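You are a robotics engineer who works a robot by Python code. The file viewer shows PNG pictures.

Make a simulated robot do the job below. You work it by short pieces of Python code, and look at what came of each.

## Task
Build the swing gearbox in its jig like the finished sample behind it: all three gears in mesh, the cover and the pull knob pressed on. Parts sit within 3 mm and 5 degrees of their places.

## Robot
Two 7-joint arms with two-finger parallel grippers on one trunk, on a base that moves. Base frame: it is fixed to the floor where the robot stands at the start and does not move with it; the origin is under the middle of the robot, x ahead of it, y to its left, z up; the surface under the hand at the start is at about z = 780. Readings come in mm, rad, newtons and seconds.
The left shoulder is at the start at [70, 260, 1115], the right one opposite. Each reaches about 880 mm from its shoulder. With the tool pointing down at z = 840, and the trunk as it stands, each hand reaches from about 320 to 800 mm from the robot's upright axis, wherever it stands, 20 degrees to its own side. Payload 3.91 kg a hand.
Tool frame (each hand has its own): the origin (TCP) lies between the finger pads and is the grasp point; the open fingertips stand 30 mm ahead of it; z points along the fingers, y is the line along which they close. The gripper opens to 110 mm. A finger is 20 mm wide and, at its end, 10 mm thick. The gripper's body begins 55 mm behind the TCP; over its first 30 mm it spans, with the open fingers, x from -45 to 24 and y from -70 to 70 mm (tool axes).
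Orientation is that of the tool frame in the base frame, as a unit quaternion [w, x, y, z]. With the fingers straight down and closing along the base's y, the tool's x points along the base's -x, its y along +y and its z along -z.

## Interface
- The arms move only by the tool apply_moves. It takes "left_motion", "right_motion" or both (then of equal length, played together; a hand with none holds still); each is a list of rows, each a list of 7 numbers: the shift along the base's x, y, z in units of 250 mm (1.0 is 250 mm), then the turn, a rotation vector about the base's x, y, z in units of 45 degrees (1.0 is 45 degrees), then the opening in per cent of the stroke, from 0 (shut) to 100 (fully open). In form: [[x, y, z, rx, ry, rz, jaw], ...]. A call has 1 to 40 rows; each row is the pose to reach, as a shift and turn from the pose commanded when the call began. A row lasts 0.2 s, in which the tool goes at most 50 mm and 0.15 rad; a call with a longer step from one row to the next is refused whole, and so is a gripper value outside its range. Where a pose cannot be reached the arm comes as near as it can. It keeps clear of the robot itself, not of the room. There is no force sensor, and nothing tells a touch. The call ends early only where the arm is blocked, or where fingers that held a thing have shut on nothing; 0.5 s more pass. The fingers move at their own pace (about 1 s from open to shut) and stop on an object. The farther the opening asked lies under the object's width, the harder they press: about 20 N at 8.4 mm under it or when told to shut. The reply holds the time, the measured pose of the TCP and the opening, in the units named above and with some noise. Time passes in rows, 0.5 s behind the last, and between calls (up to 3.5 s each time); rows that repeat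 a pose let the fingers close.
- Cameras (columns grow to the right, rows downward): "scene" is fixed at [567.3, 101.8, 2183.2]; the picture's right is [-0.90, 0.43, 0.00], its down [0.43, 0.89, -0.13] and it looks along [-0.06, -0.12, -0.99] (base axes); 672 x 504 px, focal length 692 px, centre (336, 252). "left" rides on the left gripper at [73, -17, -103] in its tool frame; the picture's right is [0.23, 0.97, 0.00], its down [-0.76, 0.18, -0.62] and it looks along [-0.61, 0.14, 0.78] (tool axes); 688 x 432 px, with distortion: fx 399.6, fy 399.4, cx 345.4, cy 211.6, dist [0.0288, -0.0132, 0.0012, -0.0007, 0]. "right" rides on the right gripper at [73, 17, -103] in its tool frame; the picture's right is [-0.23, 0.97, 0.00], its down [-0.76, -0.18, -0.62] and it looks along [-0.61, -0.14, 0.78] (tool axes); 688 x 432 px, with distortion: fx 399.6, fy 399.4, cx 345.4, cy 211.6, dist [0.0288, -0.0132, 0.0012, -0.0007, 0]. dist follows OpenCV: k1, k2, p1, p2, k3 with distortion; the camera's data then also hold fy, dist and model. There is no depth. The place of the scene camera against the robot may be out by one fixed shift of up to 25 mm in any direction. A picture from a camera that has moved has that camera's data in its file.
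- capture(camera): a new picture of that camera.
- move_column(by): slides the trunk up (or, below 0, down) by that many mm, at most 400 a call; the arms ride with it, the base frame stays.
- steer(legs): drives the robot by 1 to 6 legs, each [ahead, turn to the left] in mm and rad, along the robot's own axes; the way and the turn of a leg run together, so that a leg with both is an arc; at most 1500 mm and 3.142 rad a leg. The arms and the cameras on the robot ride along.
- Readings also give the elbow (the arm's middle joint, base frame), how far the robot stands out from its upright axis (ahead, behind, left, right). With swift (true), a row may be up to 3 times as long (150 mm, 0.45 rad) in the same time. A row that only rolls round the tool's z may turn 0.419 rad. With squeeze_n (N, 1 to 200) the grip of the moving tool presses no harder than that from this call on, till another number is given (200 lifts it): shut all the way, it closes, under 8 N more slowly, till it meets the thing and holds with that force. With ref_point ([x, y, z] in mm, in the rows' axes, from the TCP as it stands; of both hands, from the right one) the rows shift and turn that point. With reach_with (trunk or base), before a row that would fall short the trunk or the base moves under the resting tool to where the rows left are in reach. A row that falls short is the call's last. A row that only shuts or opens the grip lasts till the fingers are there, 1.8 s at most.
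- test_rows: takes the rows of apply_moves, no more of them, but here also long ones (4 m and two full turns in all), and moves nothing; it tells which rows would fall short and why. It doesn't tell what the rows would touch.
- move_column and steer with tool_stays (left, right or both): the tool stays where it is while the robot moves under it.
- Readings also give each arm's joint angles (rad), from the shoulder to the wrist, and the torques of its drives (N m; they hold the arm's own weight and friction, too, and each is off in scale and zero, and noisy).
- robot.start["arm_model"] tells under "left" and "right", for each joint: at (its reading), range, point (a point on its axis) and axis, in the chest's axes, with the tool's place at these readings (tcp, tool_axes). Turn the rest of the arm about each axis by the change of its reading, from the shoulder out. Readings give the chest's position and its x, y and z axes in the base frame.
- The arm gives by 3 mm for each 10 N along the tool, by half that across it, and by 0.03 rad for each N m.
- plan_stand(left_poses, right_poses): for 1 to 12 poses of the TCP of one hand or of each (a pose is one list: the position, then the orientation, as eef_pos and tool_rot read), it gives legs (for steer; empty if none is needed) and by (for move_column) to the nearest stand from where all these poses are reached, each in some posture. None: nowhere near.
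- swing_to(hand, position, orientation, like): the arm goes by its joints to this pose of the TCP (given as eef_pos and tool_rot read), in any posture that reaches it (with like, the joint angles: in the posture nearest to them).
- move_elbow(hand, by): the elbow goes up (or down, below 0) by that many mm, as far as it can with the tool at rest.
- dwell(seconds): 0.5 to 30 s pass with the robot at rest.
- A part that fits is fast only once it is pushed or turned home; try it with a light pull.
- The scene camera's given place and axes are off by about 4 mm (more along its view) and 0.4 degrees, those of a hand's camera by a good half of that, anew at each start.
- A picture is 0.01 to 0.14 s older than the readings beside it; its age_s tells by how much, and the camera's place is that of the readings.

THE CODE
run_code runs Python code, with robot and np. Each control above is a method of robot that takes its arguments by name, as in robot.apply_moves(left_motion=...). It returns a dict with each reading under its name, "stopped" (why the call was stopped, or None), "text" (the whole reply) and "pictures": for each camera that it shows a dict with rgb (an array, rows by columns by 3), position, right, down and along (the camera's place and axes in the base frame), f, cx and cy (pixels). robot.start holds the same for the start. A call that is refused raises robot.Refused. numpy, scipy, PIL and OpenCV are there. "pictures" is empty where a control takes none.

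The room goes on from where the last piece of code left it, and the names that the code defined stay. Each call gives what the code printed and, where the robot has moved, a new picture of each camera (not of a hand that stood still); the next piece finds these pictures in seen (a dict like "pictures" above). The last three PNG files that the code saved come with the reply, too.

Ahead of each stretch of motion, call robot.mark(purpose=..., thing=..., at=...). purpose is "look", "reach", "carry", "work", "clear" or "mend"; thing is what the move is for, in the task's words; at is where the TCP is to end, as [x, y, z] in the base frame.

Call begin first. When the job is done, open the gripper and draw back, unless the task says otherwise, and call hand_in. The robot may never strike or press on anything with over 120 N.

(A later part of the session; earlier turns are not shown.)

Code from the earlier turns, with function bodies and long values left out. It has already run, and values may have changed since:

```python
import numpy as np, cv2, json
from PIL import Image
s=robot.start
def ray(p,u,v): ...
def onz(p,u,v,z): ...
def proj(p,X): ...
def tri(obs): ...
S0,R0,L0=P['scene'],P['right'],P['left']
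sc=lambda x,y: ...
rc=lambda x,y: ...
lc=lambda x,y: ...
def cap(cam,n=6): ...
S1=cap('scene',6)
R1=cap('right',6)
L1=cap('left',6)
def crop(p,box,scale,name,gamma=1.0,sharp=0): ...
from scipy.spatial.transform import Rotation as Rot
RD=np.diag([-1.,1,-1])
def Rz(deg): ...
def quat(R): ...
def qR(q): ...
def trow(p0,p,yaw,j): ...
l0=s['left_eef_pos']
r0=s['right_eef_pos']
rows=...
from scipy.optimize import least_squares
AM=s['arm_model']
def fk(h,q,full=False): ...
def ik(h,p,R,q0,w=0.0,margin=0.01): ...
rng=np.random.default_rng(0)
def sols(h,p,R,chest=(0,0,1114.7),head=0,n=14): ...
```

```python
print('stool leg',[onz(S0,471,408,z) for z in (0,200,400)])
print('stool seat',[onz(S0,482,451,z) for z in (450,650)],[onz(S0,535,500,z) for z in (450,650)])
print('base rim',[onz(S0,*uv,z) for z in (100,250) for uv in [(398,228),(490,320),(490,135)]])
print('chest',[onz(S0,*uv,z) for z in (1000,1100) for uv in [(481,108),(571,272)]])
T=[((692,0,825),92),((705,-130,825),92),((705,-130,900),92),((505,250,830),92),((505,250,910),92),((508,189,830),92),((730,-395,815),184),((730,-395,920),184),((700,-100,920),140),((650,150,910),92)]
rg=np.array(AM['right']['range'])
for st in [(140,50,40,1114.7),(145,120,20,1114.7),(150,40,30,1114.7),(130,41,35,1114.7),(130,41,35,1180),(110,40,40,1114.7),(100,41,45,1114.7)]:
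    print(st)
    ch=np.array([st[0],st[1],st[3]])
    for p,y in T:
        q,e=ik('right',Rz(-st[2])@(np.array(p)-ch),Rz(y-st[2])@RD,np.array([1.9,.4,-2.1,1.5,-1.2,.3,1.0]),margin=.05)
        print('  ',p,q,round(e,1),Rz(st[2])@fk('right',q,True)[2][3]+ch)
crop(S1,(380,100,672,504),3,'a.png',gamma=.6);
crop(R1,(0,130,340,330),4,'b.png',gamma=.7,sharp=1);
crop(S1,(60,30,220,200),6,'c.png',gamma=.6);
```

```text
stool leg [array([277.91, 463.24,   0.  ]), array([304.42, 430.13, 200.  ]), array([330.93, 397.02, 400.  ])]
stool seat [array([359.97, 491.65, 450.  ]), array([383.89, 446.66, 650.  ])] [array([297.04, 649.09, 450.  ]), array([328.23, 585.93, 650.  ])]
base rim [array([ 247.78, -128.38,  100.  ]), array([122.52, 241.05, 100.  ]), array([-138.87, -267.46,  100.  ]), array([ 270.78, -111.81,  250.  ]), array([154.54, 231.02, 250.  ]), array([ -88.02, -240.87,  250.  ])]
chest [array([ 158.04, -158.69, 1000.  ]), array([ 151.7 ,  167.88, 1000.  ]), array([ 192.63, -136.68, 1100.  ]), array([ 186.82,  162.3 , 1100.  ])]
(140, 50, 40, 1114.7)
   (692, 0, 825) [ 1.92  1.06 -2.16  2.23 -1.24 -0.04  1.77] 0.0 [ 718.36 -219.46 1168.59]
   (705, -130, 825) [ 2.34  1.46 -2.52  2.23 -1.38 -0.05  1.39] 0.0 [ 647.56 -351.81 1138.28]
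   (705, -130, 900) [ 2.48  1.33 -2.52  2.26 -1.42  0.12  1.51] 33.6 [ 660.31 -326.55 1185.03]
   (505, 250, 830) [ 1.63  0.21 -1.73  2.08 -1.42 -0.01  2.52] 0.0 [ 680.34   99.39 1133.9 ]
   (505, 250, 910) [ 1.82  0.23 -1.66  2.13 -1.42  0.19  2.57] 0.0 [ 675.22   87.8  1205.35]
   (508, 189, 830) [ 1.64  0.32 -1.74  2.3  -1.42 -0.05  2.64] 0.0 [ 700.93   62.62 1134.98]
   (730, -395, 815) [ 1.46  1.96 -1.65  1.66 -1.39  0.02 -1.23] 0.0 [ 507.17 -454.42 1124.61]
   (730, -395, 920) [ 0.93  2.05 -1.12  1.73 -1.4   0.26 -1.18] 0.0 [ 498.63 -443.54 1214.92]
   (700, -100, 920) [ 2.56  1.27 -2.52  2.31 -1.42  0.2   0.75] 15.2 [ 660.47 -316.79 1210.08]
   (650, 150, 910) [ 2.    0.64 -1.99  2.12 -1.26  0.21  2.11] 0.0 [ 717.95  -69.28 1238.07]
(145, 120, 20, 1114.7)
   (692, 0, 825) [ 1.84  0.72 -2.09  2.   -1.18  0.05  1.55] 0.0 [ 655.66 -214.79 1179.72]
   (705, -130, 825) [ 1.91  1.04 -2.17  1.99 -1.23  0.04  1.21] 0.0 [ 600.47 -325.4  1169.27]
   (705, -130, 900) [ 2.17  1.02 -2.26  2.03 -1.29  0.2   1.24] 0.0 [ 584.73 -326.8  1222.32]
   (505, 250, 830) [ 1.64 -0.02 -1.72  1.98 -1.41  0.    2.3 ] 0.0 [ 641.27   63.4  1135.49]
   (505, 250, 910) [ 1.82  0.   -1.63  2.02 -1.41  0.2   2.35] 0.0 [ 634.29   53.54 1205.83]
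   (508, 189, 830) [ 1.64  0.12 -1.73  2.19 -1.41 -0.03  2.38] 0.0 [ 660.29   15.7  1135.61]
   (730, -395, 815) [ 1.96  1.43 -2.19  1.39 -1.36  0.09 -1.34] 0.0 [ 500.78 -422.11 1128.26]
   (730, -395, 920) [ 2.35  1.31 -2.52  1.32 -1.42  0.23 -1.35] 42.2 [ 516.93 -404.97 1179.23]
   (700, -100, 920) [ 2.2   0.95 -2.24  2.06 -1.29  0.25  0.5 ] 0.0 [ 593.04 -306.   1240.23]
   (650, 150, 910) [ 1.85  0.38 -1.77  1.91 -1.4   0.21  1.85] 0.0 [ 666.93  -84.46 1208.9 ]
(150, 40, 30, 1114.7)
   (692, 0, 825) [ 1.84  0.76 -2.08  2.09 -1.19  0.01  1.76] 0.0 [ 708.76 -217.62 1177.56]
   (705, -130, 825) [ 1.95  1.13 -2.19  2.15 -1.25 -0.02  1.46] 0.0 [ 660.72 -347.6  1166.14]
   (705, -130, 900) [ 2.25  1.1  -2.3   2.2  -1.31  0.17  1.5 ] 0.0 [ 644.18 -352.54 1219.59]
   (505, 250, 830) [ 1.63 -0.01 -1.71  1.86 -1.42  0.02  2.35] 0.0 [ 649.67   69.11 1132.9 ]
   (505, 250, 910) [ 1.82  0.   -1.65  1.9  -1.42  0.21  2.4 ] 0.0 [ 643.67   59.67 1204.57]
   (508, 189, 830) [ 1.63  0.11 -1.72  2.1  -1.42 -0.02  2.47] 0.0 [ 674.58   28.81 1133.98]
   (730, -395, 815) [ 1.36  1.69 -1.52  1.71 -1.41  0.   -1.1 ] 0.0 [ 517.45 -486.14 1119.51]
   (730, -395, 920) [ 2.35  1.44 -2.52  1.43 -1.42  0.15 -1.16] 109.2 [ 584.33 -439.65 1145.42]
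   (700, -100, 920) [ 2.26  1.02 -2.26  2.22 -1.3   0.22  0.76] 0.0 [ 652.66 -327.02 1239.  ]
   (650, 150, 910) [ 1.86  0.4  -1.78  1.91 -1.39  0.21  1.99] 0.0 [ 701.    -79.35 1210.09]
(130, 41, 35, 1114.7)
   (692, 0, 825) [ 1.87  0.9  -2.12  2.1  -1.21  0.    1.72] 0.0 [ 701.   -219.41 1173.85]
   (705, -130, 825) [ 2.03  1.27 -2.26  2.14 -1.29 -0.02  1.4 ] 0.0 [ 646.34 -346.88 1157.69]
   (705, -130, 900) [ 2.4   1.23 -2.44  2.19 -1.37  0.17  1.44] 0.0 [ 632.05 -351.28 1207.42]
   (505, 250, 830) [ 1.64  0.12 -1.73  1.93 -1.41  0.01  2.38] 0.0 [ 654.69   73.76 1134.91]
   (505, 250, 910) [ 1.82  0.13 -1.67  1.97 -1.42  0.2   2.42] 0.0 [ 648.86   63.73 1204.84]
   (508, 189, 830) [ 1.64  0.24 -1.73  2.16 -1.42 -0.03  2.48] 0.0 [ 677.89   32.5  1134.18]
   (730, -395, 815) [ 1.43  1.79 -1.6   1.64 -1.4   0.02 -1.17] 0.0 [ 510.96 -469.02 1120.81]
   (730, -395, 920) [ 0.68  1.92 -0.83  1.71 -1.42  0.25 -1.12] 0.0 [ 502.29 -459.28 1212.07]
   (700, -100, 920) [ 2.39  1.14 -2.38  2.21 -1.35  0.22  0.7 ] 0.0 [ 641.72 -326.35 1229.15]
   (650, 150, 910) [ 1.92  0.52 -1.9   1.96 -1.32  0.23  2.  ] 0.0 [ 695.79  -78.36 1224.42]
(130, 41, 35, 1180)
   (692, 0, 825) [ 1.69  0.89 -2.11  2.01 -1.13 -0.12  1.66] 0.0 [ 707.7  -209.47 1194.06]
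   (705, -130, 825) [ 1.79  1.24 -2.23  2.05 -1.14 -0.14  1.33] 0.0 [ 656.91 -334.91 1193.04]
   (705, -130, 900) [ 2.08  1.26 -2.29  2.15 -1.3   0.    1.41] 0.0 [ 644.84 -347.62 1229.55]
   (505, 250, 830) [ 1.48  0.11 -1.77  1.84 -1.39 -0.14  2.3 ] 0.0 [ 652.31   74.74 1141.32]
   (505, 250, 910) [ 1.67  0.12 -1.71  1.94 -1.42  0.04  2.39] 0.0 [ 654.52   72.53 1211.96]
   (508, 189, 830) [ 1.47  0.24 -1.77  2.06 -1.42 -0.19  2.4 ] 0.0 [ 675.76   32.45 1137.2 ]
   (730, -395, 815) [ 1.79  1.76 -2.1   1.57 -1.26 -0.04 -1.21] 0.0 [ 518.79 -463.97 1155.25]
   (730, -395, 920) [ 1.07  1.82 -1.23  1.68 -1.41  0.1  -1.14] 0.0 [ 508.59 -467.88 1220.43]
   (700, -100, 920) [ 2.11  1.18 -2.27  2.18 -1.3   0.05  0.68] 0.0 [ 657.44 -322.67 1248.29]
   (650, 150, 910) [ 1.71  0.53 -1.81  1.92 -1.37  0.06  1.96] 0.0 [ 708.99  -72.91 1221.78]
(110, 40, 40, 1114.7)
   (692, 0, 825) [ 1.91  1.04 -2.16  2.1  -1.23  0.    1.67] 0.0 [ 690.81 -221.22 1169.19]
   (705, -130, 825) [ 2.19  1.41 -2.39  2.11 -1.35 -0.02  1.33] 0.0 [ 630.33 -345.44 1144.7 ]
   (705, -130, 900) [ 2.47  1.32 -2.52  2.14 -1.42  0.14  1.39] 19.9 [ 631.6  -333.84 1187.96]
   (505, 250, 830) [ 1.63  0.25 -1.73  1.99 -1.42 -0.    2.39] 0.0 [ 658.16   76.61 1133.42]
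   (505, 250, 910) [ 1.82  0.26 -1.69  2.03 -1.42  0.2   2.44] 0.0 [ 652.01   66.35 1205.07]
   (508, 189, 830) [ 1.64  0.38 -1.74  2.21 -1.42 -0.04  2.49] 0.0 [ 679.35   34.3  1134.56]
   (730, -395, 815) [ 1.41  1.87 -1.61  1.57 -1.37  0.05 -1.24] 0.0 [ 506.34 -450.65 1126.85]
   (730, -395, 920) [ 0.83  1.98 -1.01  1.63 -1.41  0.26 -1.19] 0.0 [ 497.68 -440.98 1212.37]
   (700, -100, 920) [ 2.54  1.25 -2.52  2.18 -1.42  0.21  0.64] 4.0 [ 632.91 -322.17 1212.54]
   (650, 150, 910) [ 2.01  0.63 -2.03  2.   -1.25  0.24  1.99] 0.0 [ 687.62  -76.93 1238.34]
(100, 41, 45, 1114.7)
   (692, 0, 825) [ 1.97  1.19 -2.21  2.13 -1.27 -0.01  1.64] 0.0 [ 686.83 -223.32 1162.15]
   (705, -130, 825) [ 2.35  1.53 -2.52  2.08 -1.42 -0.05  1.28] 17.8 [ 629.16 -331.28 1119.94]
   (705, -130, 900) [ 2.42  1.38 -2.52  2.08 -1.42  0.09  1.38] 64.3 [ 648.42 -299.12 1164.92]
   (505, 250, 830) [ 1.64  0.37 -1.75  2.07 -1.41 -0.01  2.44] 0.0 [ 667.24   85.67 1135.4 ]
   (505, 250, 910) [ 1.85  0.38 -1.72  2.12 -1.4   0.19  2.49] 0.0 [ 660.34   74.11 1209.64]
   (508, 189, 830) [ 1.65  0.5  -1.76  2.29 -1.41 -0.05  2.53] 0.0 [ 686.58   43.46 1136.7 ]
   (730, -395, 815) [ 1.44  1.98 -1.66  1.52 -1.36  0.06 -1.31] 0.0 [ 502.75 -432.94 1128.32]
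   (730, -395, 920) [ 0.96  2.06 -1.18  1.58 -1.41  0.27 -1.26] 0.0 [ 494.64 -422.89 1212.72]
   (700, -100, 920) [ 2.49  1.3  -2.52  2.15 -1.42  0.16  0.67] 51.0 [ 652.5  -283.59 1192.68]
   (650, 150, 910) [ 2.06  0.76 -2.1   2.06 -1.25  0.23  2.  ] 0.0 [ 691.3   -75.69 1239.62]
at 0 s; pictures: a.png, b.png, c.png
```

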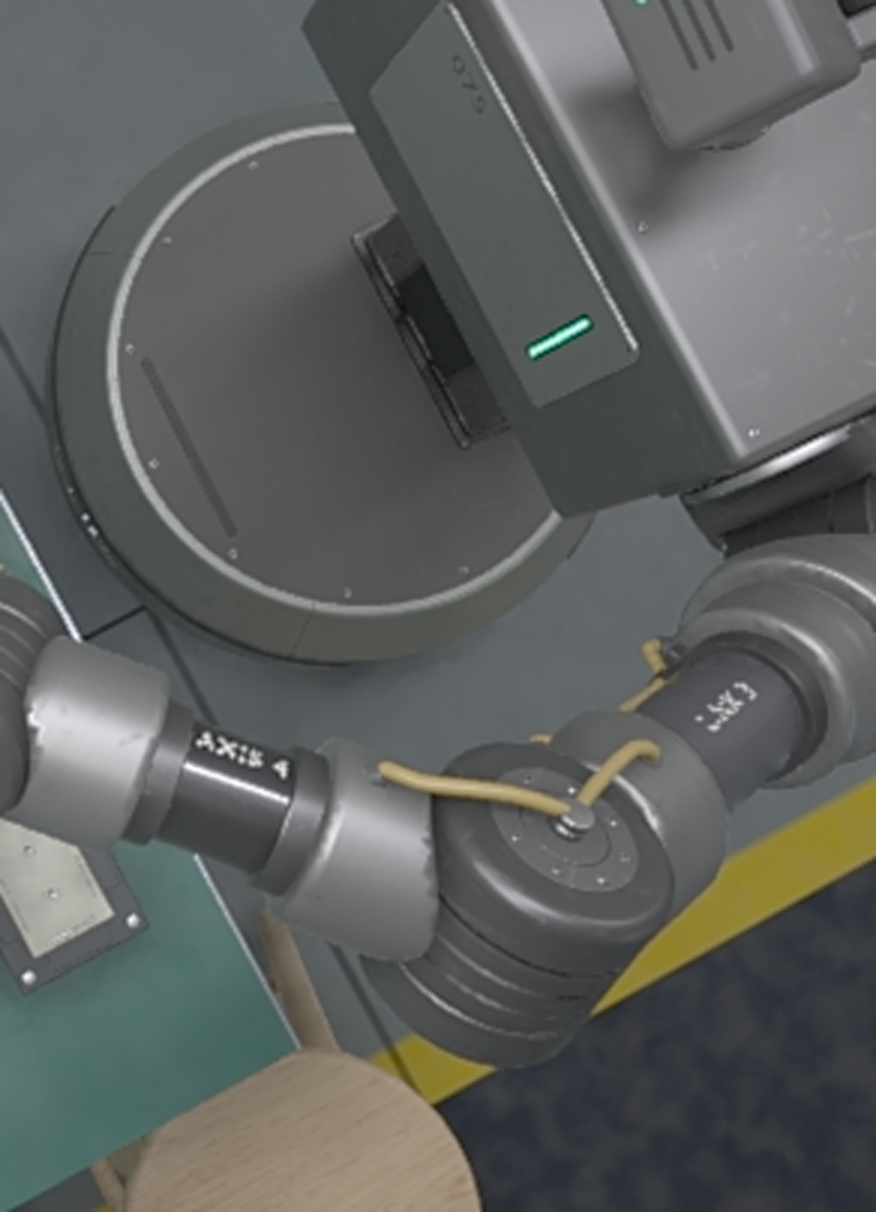

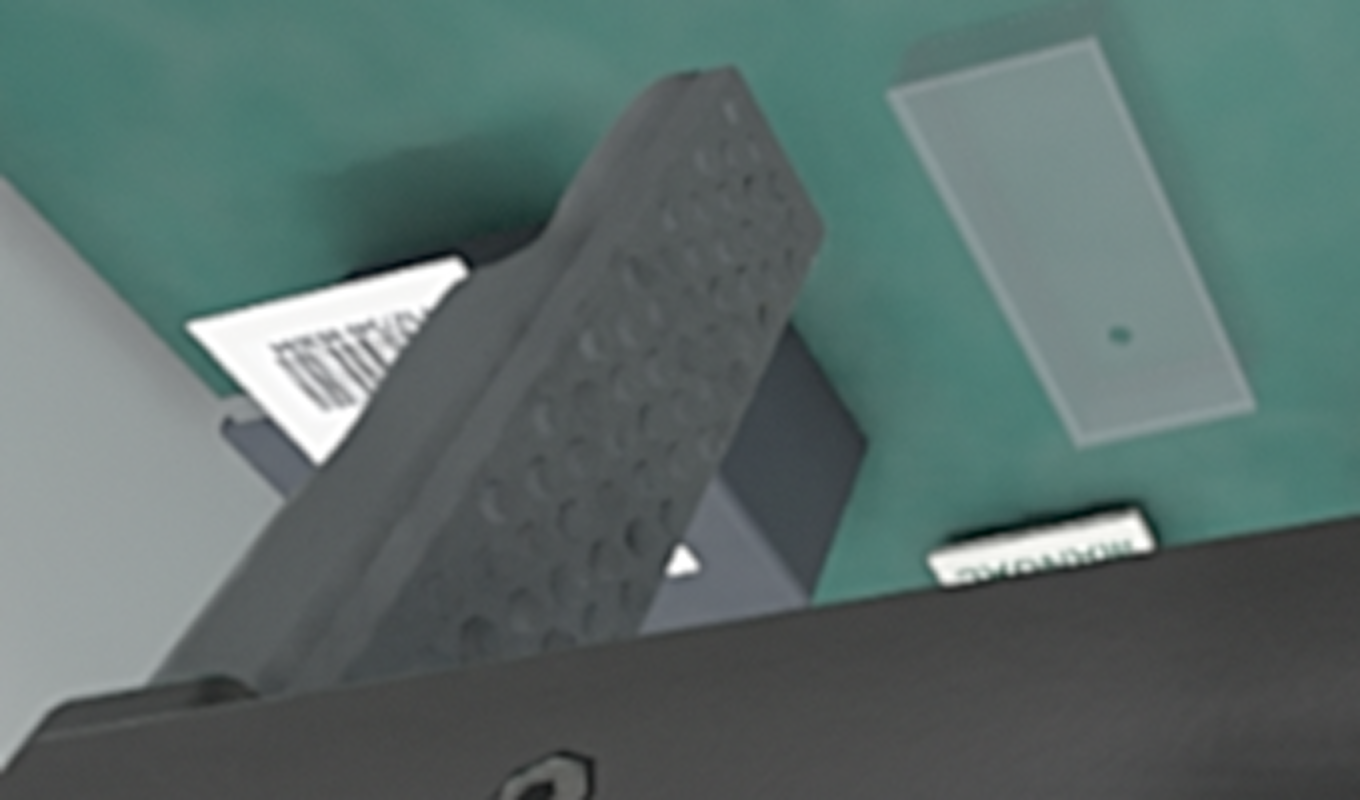

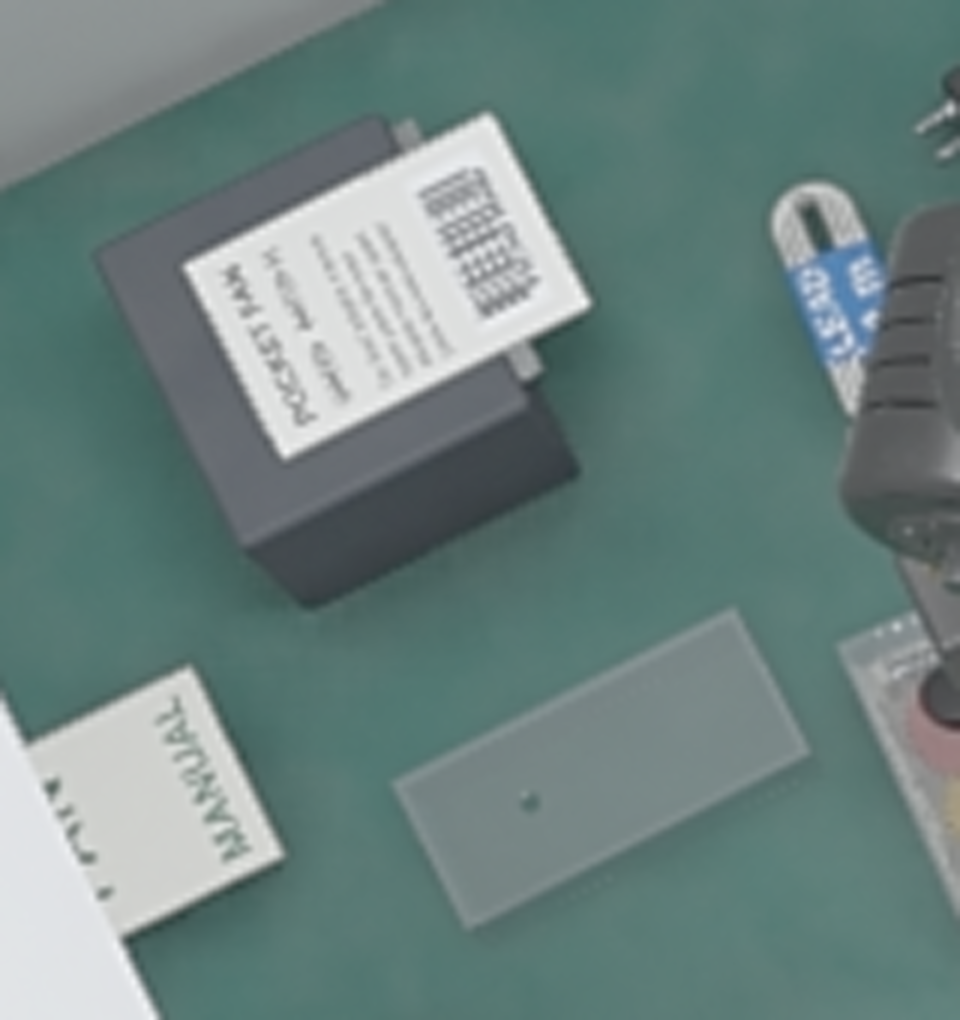

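```python
T=[((692,0,1000),55),((692,0,920),92),((692,0,825),92),((705,-130,825),92),((705,-130,880),92),((505,250,830),92),((505,250,900),92),((508,189,830),92),((730,-395,815),184),((730,-395,880),184),((710,-250,890),160),((650,150,890),92)]
for L,th,z in [(82,24,1114.7),(90,26,1114.7),(70,28,1114.7),(100,22,1114.7),(90,26,1170)]:
    t=np.radians(th); st=(3+L*np.sin(t)/t,L*(1-np.cos(t))/t,th,z)
    ch=np.array([st[0],st[1],st[3]])
    print(np.array(st),'hand',Rz(th)@np.array([556,-272,-41])+ch)
    for p,y in T:
        q,e=ik('right',Rz(-st[2])@(np.array(p)-ch),Rz(y-st[2])@RD,np.array([1.9,.4,-2.1,1.5,-1.2,.3,1.0]),margin=.02)
        print('  ',p,q,round(e,1),Rz(st[2])@fk('right',q,True)[2][3]+ch)
```

```text
[  82.62   16.92   24.   1114.7 ] hand [ 701.19   -5.41 1073.7 ]
   (692, 0, 1000) [ 2.16  0.51 -2.08  1.66 -1.33  0.49  2.11] 0.0 [ 586.05 -218.18 1293.54]
   (692, 0, 920) [ 2.    0.53 -2.08  1.7  -1.24  0.33  1.51] 0.0 [ 608.15 -217.81 1244.09]
   (692, 0, 825) [ 1.69  0.57 -1.88  1.64 -1.32  0.09  1.45] 0.0 [ 629.44 -220.3  1145.96]
   (705, -130, 825) [ 1.85  0.84 -2.13  1.77 -1.19  0.11  1.28] 0.0 [ 602.51 -326.13 1173.44]
   (705, -130, 880) [ 2.    0.84 -2.16  1.8  -1.25  0.21  1.3 ] 0.0 [ 592.74 -329.1  1211.68]
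   (505, 250, 830) [ 1.61 -0.11 -1.7   1.46 -1.44  0.05  1.95] 0.0 [ 563.63   24.42 1125.3 ]
   (505, 250, 900) [ 1.79 -0.1  -1.71  1.51 -1.42  0.23  2.  ] 0.0 [ 557.43   19.76 1191.86]
   (508, 189, 830) [ 1.62  0.05 -1.71  1.73 -1.42  0.03  2.06] 0.0 [ 593.44  -26.84 1130.43]
   (730, -395, 815) [ 1.92  1.29 -2.21  1.43 -1.29  0.14 -1.1 ] 0.0 [ 513.09 -466.66 1141.87]
   (730, -395, 880) [ 2.17  1.28 -2.31  1.44 -1.44  0.18 -1.11] 0.0 [ 506.36 -468.47 1171.43]
   (710, -250, 890) [ 2.14  1.08 -2.28  1.77 -1.32  0.21 -0.18] 0.0 [ 546.15 -415.01 1204.63]
   (650, 150, 890) [ 1.76  0.2  -1.78  1.41 -1.43  0.21  1.59] 0.0 [ 609.61  -82.5  1180.16]
[  89.94   20.07   26.   1114.7 ] hand [ 708.91   19.33 1073.7 ]
   (692, 0, 1000) [ 2.19  0.57 -2.09  1.74 -1.33  0.47  2.16] 0.0 [ 598.41 -223.16 1294.92]
   (692, 0, 920) [ 2.03  0.59 -2.1   1.78 -1.24  0.31  1.56] 0.0 [ 620.78 -221.23 1246.15]
   (692, 0, 825) [ 1.75  0.62 -1.97  1.73 -1.26  0.1   1.51] 0.0 [ 641.74 -219.63 1160.53]
   (705, -130, 825) [ 1.87  0.91 -2.14  1.84 -1.2   0.09  1.31] 0.0 [ 611.68 -330.58 1172.46]
   (705, -130, 880) [ 2.03  0.91 -2.18  1.87 -1.26  0.19  1.33] 0.0 [ 601.72 -333.81 1210.36]
   (505, 250, 830) [ 1.62 -0.06 -1.71  1.54 -1.43  0.05  2.02] 0.0 [ 580.55   29.95 1128.39]
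   (505, 250, 900) [ 1.79 -0.06 -1.7   1.59 -1.42  0.22  2.07] 0.0 [ 574.68   24.69 1192.59]
   (508, 189, 830) [ 1.63  0.09 -1.73  1.81 -1.41  0.03  2.13] 0.0 [ 608.66  -19.5  1134.23]
   (730, -395, 815) [ 1.96  1.38 -2.2   1.47 -1.33  0.1  -1.11] 0.0 [ 513.34 -470.98 1134.31]
   (730, -395, 880) [ 2.36  1.35 -2.49  1.5  -1.44  0.17 -1.1 ] 0.0 [ 507.42 -471.25 1170.53]
   (710, -250, 890) [ 2.21  1.16 -2.34  1.83 -1.35  0.19 -0.17] 0.0 [ 550.64 -419.75 1201.17]
   (650, 150, 890) [ 1.77  0.26 -1.77  1.51 -1.43  0.2   1.66] 0.0 [ 627.15  -84.51 1181.42]
[  70.25   16.77   28.   1114.7 ] hand [ 688.86   37.63 1073.7 ]
   (692, 0, 1000) [ 2.2   0.59 -2.14  1.69 -1.32  0.48  2.11] 0.0 [ 586.3  -218.06 1294.28]
   (692, 0, 920) [ 2.03  0.62 -2.13  1.73 -1.24  0.32  1.51] 0.0 [ 608.72 -217.68 1244.57]
   (692, 0, 825) [ 1.76  0.65 -2.    1.68 -1.25  0.11  1.47] 0.0 [ 628.92 -216.22 1161.73]
   (705, -130, 825) [ 1.87  0.94 -2.16  1.78 -1.21  0.1   1.26] 0.0 [ 600.04 -325.52 1171.28]
   (705, -130, 880) [ 2.03  0.94 -2.2   1.81 -1.27  0.2   1.28] 0.0 [ 590.66 -328.91 1207.5 ]
   (505, 250, 830) [ 1.62 -0.01 -1.72  1.52 -1.43  0.06  1.99] 0.0 [ 571.71   27.1  1128.69]
   (505, 250, 900) [ 1.8  -0.   -1.73  1.57 -1.41  0.22  2.03] 0.0 [ 565.21   22.01 1194.57]
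   (508, 189, 830) [ 1.63  0.14 -1.73  1.78 -1.41  0.03  2.09] 0.0 [ 599.39  -23.85 1133.68]
   (730, -395, 815) [ 1.96  1.39 -2.22  1.4  -1.33  0.11 -1.15] 0.0 [ 509.45 -460.24 1133.72]
   (730, -395, 880) [ 2.37  1.35 -2.51  1.42 -1.44  0.18 -1.15] 0.0 [ 503.8  -460.56 1169.82]
   (710, -250, 890) [ 2.21  1.18 -2.34  1.77 -1.36  0.2  -0.21] 0.0 [ 542.42 -412.75 1197.08]
   (650, 150, 890) [ 1.77  0.3  -1.8   1.47 -1.42  0.21  1.62] 0.0 [ 614.58  -83.03 1182.83]
[ 100.56   18.96   22.   1114.7 ] hand [ 717.97  -24.95 1073.7 ]
   (692, 0, 1000) [ 2.15  0.48 -2.03  1.7  -1.33  0.48  2.15] 0.0 [ 596.84 -222.78 1292.92]
   (692, 0, 920) [ 1.99  0.5  -2.04  1.74 -1.26  0.32  1.55] 0.0 [ 619.42 -221.85 1242.  ]
   (692, 0, 825) [ 1.69  0.53 -1.87  1.68 -1.32  0.08  1.49] 0.0 [ 640.02 -222.78 1146.54]
   (705, -130, 825) [ 1.84  0.81 -2.12  1.81 -1.19  0.1   1.32] 0.0 [ 612.65 -330.29 1174.86]
   (705, -130, 880) [ 1.99  0.8  -2.15  1.85 -1.24  0.2   1.34] 0.0 [ 602.38 -333.24 1214.24]
   (505, 250, 830) [ 1.62 -0.16 -1.71  1.47 -1.43  0.06  1.98] 0.0 [ 569.91   26.47 1128.8 ]
   (505, 250, 900) [ 1.78 -0.15 -1.68  1.51 -1.44  0.21  2.02] 0.0 [ 564.96   21.53 1188.21]
   (508, 189, 830) [ 1.62 -0.01 -1.7   1.74 -1.43  0.02  2.09] 0.0 [ 600.79  -24.   1128.47]
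   (730, -395, 815) [ 1.92  1.28 -2.21  1.49 -1.28  0.12 -1.06] 0.0 [ 517.21 -476.21 1143.54]
   (730, -395, 880) [ 2.14  1.27 -2.26  1.5  -1.44  0.17 -1.07] 0.0 [ 510.07 -478.52 1170.52]
   (710, -250, 890) [ 2.13  1.06 -2.27  1.83 -1.31  0.21 -0.13] 0.0 [ 553.74 -421.09 1208.31]
   (650, 150, 890) [ 1.76  0.16 -1.76  1.44 -1.44  0.2   1.63] 0.0 [ 619.46  -83.89 1179.85]
[  89.94   20.07   26.   1170.  ] hand [ 708.91   19.33 1129.  ]
   (692, 0, 1000) [ 2.05  0.6  -2.04  1.77 -1.31  0.35  2.19] 0.0 [ 617.43 -224.55 1309.23]
   (692, 0, 920) [ 1.89  0.61 -2.06  1.77 -1.22  0.19  1.55] 0.0 [ 634.32 -219.01 1257.57]
   (692, 0, 825) [ 1.63  0.61 -1.97  1.67 -1.2   0.01  1.47] 0.0 [ 645.   -213.62 1176.33]
   (705, -130, 825) [ 1.74  0.9  -2.15  1.78 -1.11  0.01  1.27] 0.0 [ 619.06 -321.92 1195.74]
   (705, -130, 880) [ 1.87  0.91 -2.14  1.84 -1.2   0.09  1.31] 0.0 [ 611.72 -330.55 1227.56]
   (505, 250, 830) [ 1.53 -0.07 -1.79  1.49 -1.35 -0.02  1.98] 0.0 [ 577.63   33.52 1148.26]
   (505, 250, 900) [ 1.66 -0.06 -1.71  1.56 -1.42  0.09  2.04] 0.0 [ 580.06   29.25 1198.21]
   (508, 189, 830) [ 1.52  0.08 -1.78  1.74 -1.37 -0.08  2.08] 0.0 [ 607.04  -16.81 1145.67]
   (730, -395, 815) [ 1.76  1.35 -2.19  1.43 -1.15  0.1  -1.1 ] 0.0 [ 523.45 -462.66 1173.12]
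   (730, -395, 880) [ 1.99  1.38 -2.2   1.47 -1.36  0.1  -1.11] 0.0 [ 512.06 -471.91 1191.96]
   (710, -250, 890) [ 1.96  1.19 -2.18  1.8  -1.3   0.08 -0.19] 0.0 [ 559.18 -420.66 1216.03]
   (650, 150, 890) [ 1.63  0.27 -1.72  1.47 -1.44  0.07  1.62] 0.0 [ 632.35  -82.48 1186.02]
at 0 s; pictures: none, as the robot has not moved
```

```python
robot.mark(purpose="reach",thing="blue gear",at=[700,5,1074])
r=robot.steer(legs=[[82,np.radians(25)]])
print(r['text']); last=r
```

```text
time: 2.4
left_eef_pos: [539.6, 386.8, 1110.1]
left_tool_rot: [-0.001, -0.219, 0.976, -0.001]
left_width: 109.8
left_joint angles: [2.279, 0.12, -2.077, 1.244, -1.461, 0.787, 2.553]
left_joint torques: [14.7, -0.41, 4.13, -3.33, -0.52, -0.35, 0.36]
left_elbow: [291.9, 425.2, 1349.6]
right_eef_pos: [697.1, 9.2, 1073.8]
right_tool_rot: [0.0, -0.22, 0.976, 0.0]
right_width: 110.1
right_joint angles: [2.271, 0.459, -2.082, 1.51, -1.461, 0.623, 2.494]
right_joint torques: [16.33, -3.8, 6.46, -4.76, 0.14, 0.17, 0.06]
right_elbow: [566.0, -197.3, 1328.2]
trunk travel left (down, up): [-625.0, 315.0]
robot x, y, heading: [78.3, 18.7, 0.439]
stands out: [628.0, 284.0, 358.0, 486.0]
chest position: [79.6, 18.2, 1114.8]
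chest axes: [[0.9037, 0.4281, 0.0], [-0.4281, 0.9037, 0.0006], [0.0002, -0.0005, 1.0]]
at 2 s; pictures: scene, right, left
```

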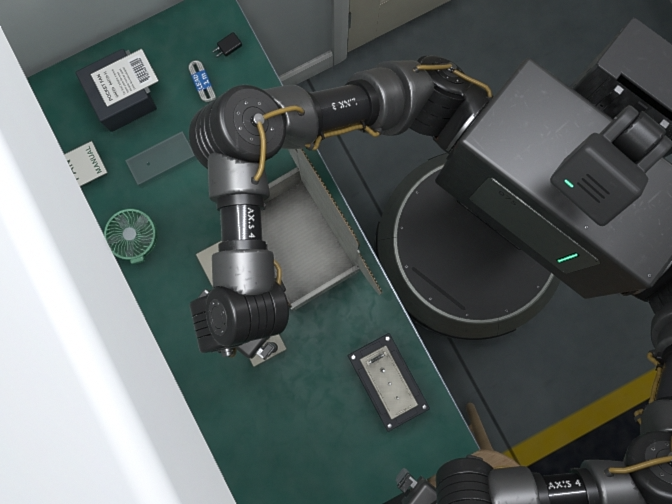

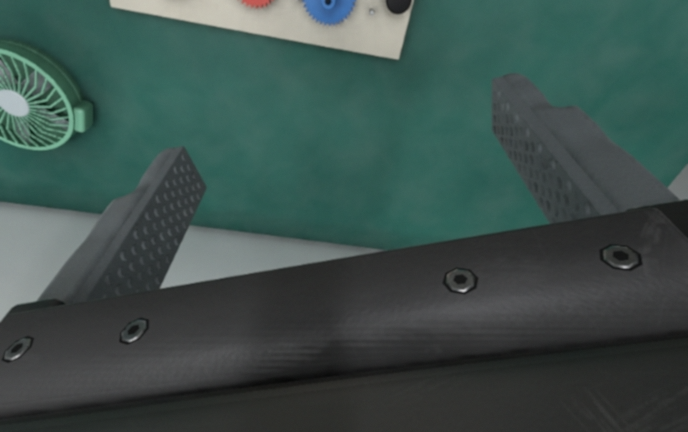

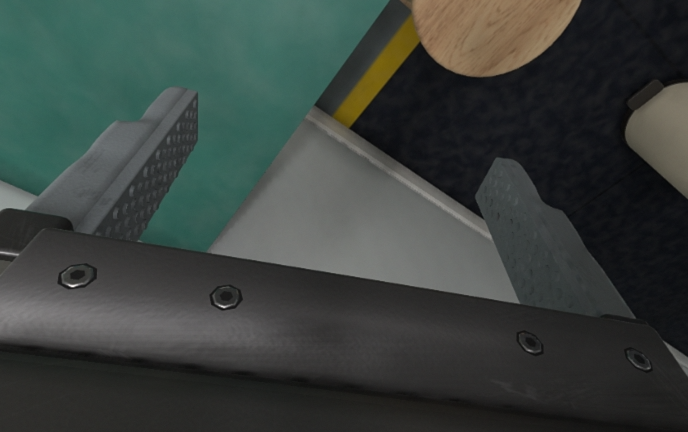

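```python
S2=cap('scene',6);R2=cap('right',6)
from scipy.interpolate import CubicSpline, PchipInterpolator
cmd={'p':np.array(last['right_eef_pos'],float),'R':Rz(25.35)@RD,'j':100.}
LOG=[]
def yawof(R): 
    M=R@RD.T; return np.degrees(np.arctan2(M[1,0],M[0,0]))
def mkrows(poses):
    return [list((np.array(p)-cmd['p'])/250)+list(Rot.from_matrix(R@cmd['R'].T).as_rotvec()/(np.pi/4))+[float(j)] for p,R,j in poses]
def plan(pts,R=None,j=None,step=32,astep=0.11,nmin=2):
    # smooth path through pts, eased at both ends
    P_=np.array([cmd['p']]+[np.array(p,float) for p in pts])
    d=np.r_[0,np.cumsum(np.maximum(np.linalg.norm(np.diff(P_,axis=0),axis=1),1e-6))]
    f=PchipInterpolator(d,P_)
    ss=np.linspace(0,d[-1],400); Q=f(ss); al=np.r_[0,np.cumsum(np.linalg.norm(np.diff(Q,axis=0),axis=1)+1e-9)]
    R=cmd['R'] if R is None else R; j=cmd['j'] if j is None else j
    rv=Rot.from_matrix(R@cmd['R'].T).as_rotvec()
    n=nmin
    while True:
        w=np.array([min(1,(i+.8)/2.5,(n-i-.2)/2.5) for i in range(n)]); w/=w.sum()
        if w.max()*al[-1]<=step and w.max()*np.linalg.norm(rv)<=astep: break
        n+=1
    u=np.cumsum(w); u[-1]=1
    return [(f(np.interp(t*al[-1],al,ss)),Rot.from_rotvec(rv*t).as_matrix()@cmd['R'],cmd['j']+(j-cmd['j'])*min(1,t*1.6)) for t in u]
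def run(poses,test=True,**kw):
    global last
    rows=mkrows(poses)
    if test:
        t=robot.test_rows(right_motion=rows)['text']
        if 'short' in t and 'would fall short' in t:
            print('NOT MOVED:',t); raise RuntimeError(t)
    r=robot.apply_moves(right_motion=rows,**kw); last=r
    cmd['p']=np.array(poses[-1][0],float);cmd['R']=poses[-1][1];cmd['j']=poses[-1][2]
    Rm=qR(r['right_tool_rot'])
    print('t',r['time'],'stopped',r['stopped'],'cmd',cmd['p'],'meas-cmd',np.array(r['right_eef_pos'])-cmd['p'],'rot err deg',np.degrees(Rot.from_matrix(Rm@cmd['R'].T).as_rotvec()),'w',r['right_width'])
    print('  q',r['right_joint angles'],'tau',r['right_joint torques'],'elbow',r['right_elbow'],'chest',r['chest position'])
    if r['stopped']: print(r['text'])
    LOG.append((dict(cmd),r))
    return r
RY=Rz(92)@RD
robot.mark(purpose="reach",thing="blue gear",at=[692,0,895])
run(plan([(692,0,895)],RY,30))
R3=cap('right',6)
crop(S2,(335,325,440,440),9,'a.png',sharp=.7);
crop(R3,(144,0,544,260),3,'b.png',sharp=1);
```

```text
t 5.5 stopped None cmd [692.   0. 895.] meas-cmd [1.6 0.7 0. ] rot err deg [0.08 0.08 0.11] w 33.1
  q [2.012, 0.541, -2.197, 1.726, -1.131, 0.314, 1.539] tau [17.53, -3.98, 7.2, -2.67, 0.07, 0.08, 0.09] elbow [609.9, -211.1, 1241.9] chest [79.7, 18.5, 1114.9]
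at 6 s; pictures: scene, right, a.png, b.png
```

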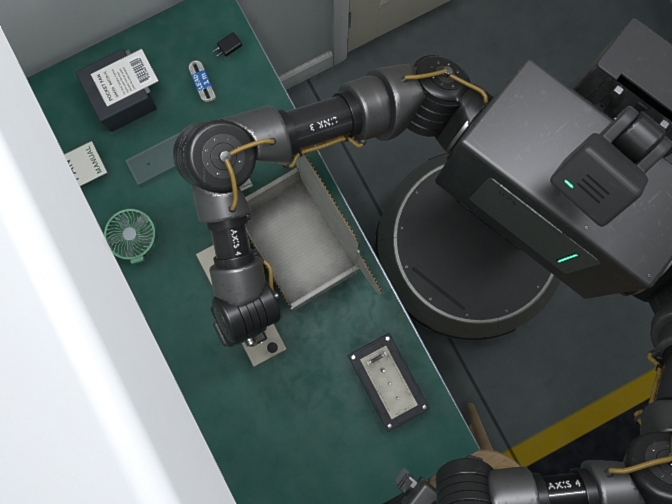

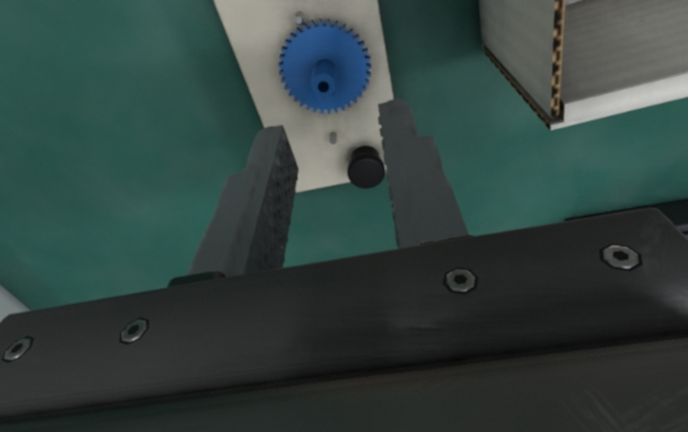

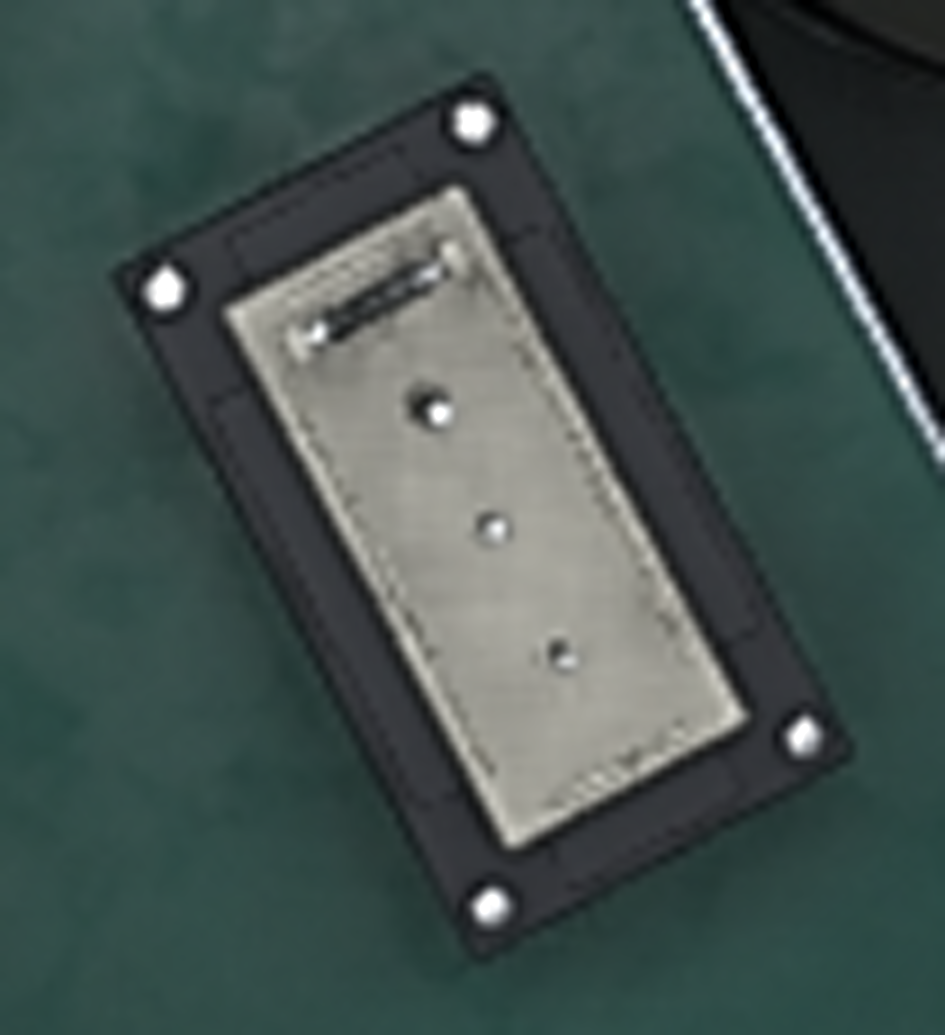

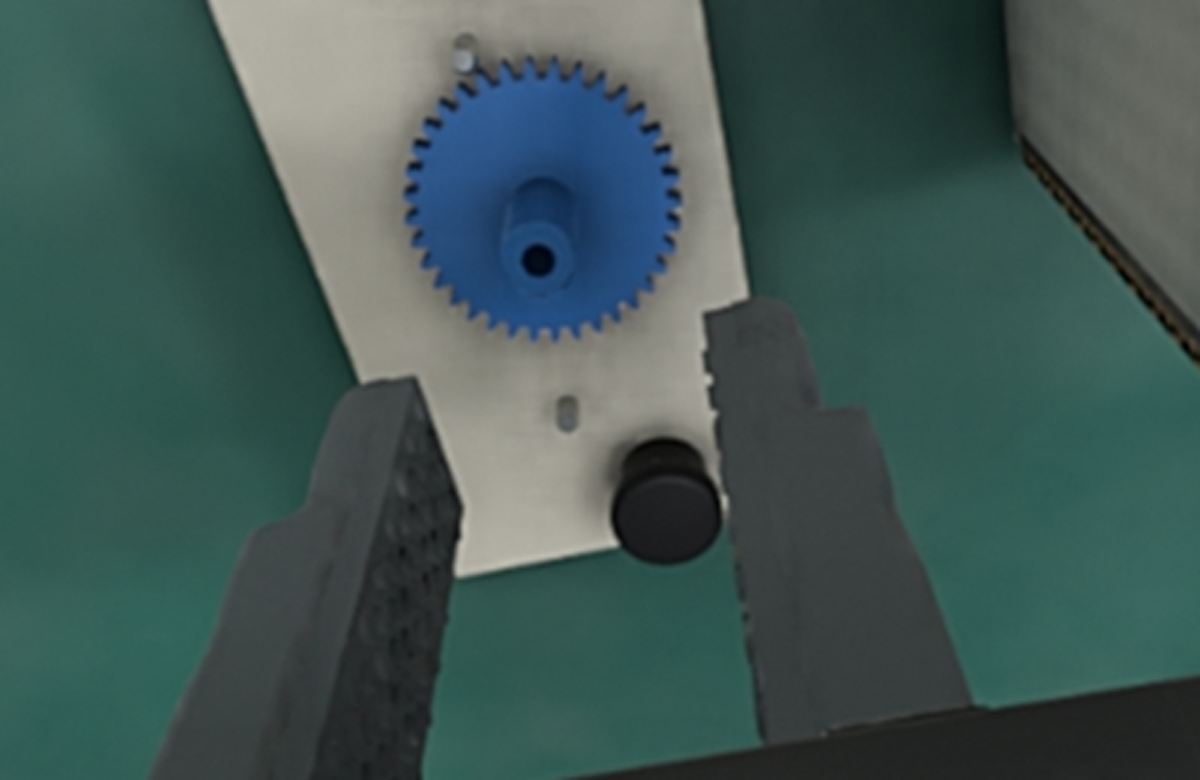

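```python
def camtool(p,r):
    Rm=qR(r['right_tool_rot']);t=np.array(r['right_eef_pos'])
    return Rm.T@(p['position']-t),Rm.T@np.array([p['right'],p['down'],p['along']]).T
np.set_printoptions(precision=4,suppress=True)
for p,r_ in [(R0,s),(R3,last)]: print(camtool(p,r_))
np.set_printoptions(precision=2,suppress=True)
ct,cR=camtool(R3,last)
CT=dict(R3);CT.update(position=ct,right=cR[:,0],down=cR[:,1],along=cR[:,2])
def show(p,box,scale,name,curves=(),pts=(),gamma=1.0,sharp=0):
    a=crop(p,box,scale,None,gamma,sharp).copy()
    f=lambda uv:(np.array(uv)-np.array(box[:2])+.5)*scale-.5
    for c in curves:
        cv2.polylines(a,[np.round(f(c)*16).astype(np.int32)],False,(255,0,255),1,cv2.LINE_AA,4)
    for q in pts:
        x,y=np.round(f(q)).astype(int); cv2.drawMarker(a,(int(x),int(y)),(255,0,0),cv2.MARKER_CROSS,9,1)
    if name: Image.fromarray(a).save(name)
    return a
def fing(C,w):
    return [proj(C,[(10,sg*w/2,-20),(10,sg*w/2,30),(-10,sg*w/2,30),(-10,sg*w/2,-20)]) for sg in (-1,1)]+[proj(C,[(10,sg*w/2,30),(10,sg*(w/2+10),30)]) for sg in (-1,1)]
show(R3,(230,0,450,240),5,'a.png',fing(CT,33.1),gamma=.7)
show(R2,(120,40,600,280),3,'b.png',fing(CT,110.1),gamma=.7)
a=np.hstack([crop(R2,(290,0,420,70),6,None),crop(R1,(600,50,688,120),6,None)]);Image.fromarray(a).save('c.png')
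```

```text
(array([  73.1951,   19.2   , -102.5466]), array([[-0.226 , -0.7635, -0.6049],
       [ 0.9741, -0.1759, -0.1419],
       [ 0.002 , -0.6213,  0.7836]]))
(array([  72.1039,   16.4088, -102.0813]), array([[-0.2257, -0.7614, -0.6077],
       [ 0.9742, -0.1769, -0.1401],
       [-0.0008, -0.6238,  0.7817]]))
at 6 s; pictures: a.png, b.png, c.png
```

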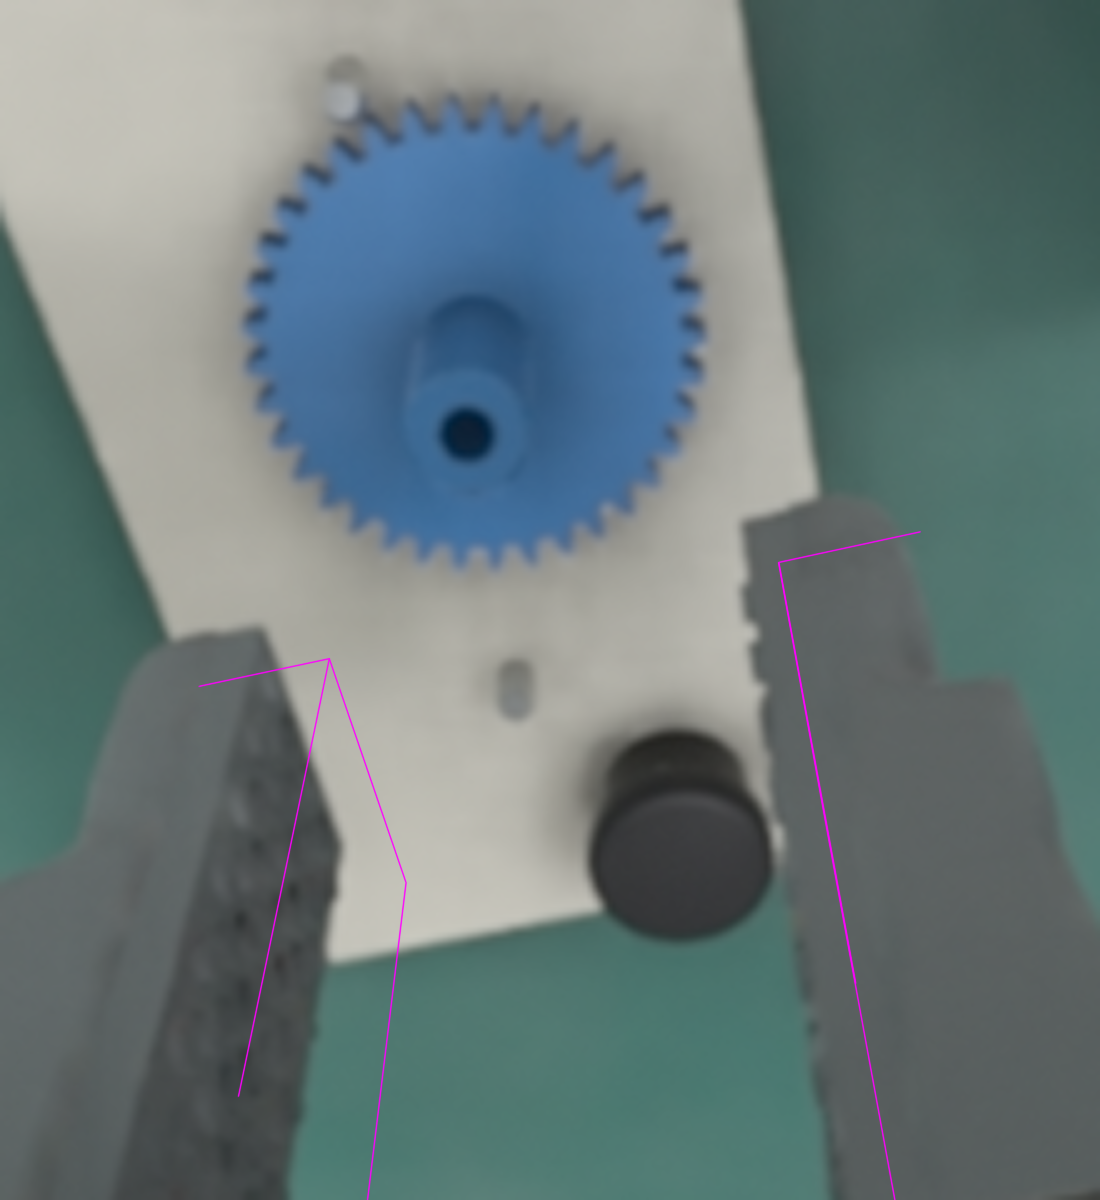

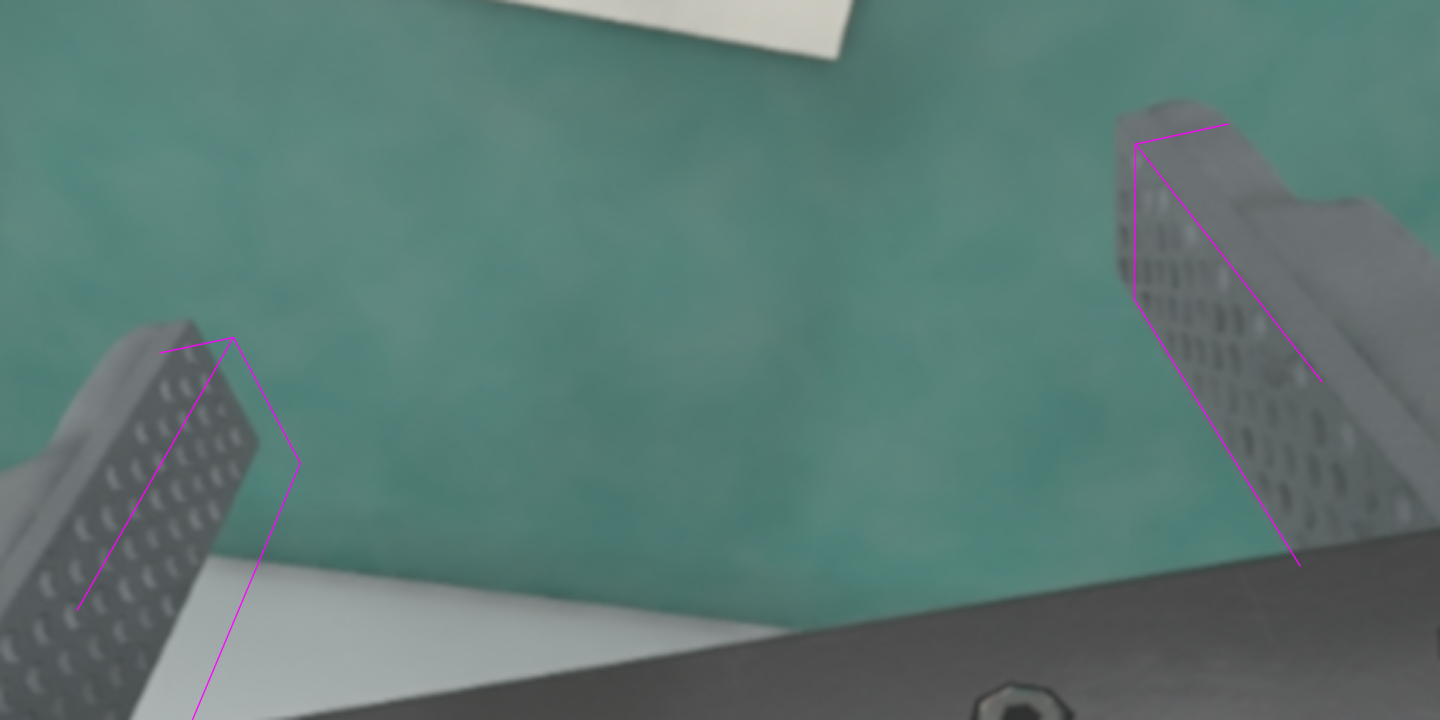

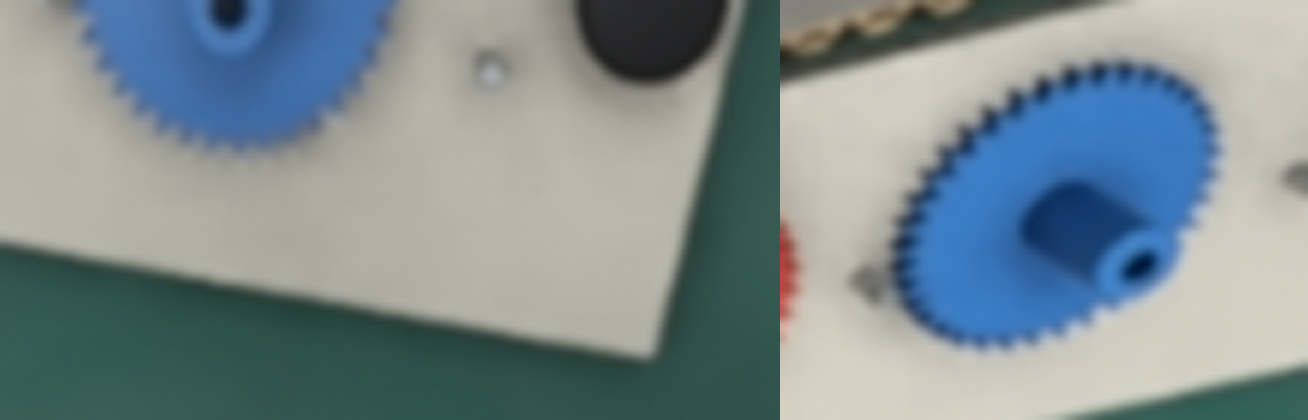

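```python
def px(x,y,box,scale): return (box[0]+(x+.5)/scale-.5, box[1]+(y+.5)/scale-.5)
al=np.array([-0.6065,-0.1412,0.7824]); rt=np.array([-0.2268,0.9739,0]); al/=np.linalg.norm(al); rt-=al*(rt@al); rt/=np.linalg.norm(rt)
cR0=np.array([rt,np.cross(al,rt),al]).T; ct0=np.array([73.,17,-103])
def mkcam(p,pos,Rm):
    q=dict(p);q.update(position=pos,right=Rm[:,0],down=Rm[:,1],along=Rm[:,2]);return q
def toolfromcam(p):
    Rc=np.array([p['right'],p['down'],p['along']]).T; Rt=Rot.from_matrix(Rc@cR0.T).as_matrix()
    return p['position']-Rt@ct0,Rt
FO=[(33.1,-1,1,px(263,627,(230,0),5)),(33.1,-1,-1,px(343,845,(230,0),5)),(33.1,1,1,px(741,521,(230,0),5)),
    (110,-1,1,px(190,319,(120,40),3)),(110,-1,-1,px(260,442,(120,40),3)),(110,1,1,px(1117,120,(120,40),3)),(110,1,-1,px(1116,272,(120,40),3))]
def fres(x):
    C=mkcam(R3,ct0+x[:3],Rot.from_rotvec(x[3:6]).as_matrix()@cR0)
    e=[(proj(C,(sx*x[7],sg*(w/2+x[6]),x[8]))[0]-uv)/.7 for w,sg,sx,uv in FO]
    return np.r_[np.ravel(e),x[:3]/2.5,x[3:6]/np.radians(.25),(x[6]-.5)/1,(x[7]-10)/.5,(x[8]-30)/.4]
o=least_squares(fres,np.r_[np.zeros(6),.5,10,30]);print(o.x[:3],np.degrees(o.x[3:6]),o.x[6:],o.fun)
XC=o.x.copy()
def vcam(p,tp,tR,x=None):
    x=XC if x is None else x
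    return mkcam(p,tp+tR@(ct0+x[:3]),tR@Rot.from_rotvec(x[3:6]).as_matrix()@cR0)
def avgpose(p,pos,q):
    a,Ra=toolfromcam(p); return (a+np.array(pos))/2,Rot.from_matrix([Ra,qR(q)]).mean().as_matrix()
V={'R1':(R1,*avgpose(R1,s['right_eef_pos'],s['right_tool_rot'])),'R2':(R2,*avgpose(R2,[697.1,9.2,1073.8],[0,-.22,.976,0])),'R3':(R3,*avgpose(R3,last['right_eef_pos'],last['right_tool_rot']))}
for k in V: print(k,toolfromcam(V[k][0])[0],V[k][1],yawof(V[k][2]))
C={k:vcam(*V[k]) for k in V}
ob={'R3':px(467,434,(230,0),5),'R2':px(227,10,(290,0),6),'R1':px(358,265,(600,50),6)}
print(tri([(C[k],*ob[k]) for k in ob]),tri([(C[k],*ob[k]) for k in ['R3','R2']]),tri([(C[k],*ob[k]) for k in ['R3','R1']]))
print('peg',tri([(C['R3'],*px(515,703,(230,0),5)),(C['R2'],*px(490,73,(290,0),6)),(L0,*lc(924,399))]))
print('card',tri([(C['R2'],*px(656,359,(290,0),6)),(L0,*lc(1049,530)),(C['R3'],*px(322,966,(230,0),5))]))
print('knob',tri([(C['R3'],*px(681,864,(230,0),5)),(L0,*lc(992,378))]))
```

```text
[-4.62  2.25  0.95] [-0.02 -0.13 -0.15] [ 0.93  9.6  29.98] [-0.04 -0.23 -0.21  0.48  0.21  0.52  0.63 -0.17 -0.26  0.14 -0.31 -0.55
  0.1  -0.02 -1.85  0.9   0.38 -0.1  -0.52 -0.59  0.43 -0.79 -0.06]
R1 [ 555.39 -269.8  1073.21] [ 555.59 -270.85 1073.5 ] 0.023112315677258
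R2 [ 698.49   11.73 1072.83] [ 697.79   10.46 1073.32] 25.39417424349124
R3 [694.01   1.77 894.17] [693.81   1.24 894.59] 92.13963289696781
(array([699.89,   0.7 , 811.78]), [0.84, 0.66, 0.93]) (array([699.97,   0.12, 813.93]), [0.46, 0.46]) (array([700.81,   2.51, 808.92]), [0.45, 0.45])
peg (array([703.64,  39.78, 790.29]), [1.79, 0.65, 1.9])
card (array([738.38,  76.38, 784.67]), [1.2, 1.49, 0.62])
knob (array([687.92,  59.17, 800.53]), [1.29, 1.29])
at 6 s; pictures: none, as the robot has not moved
```

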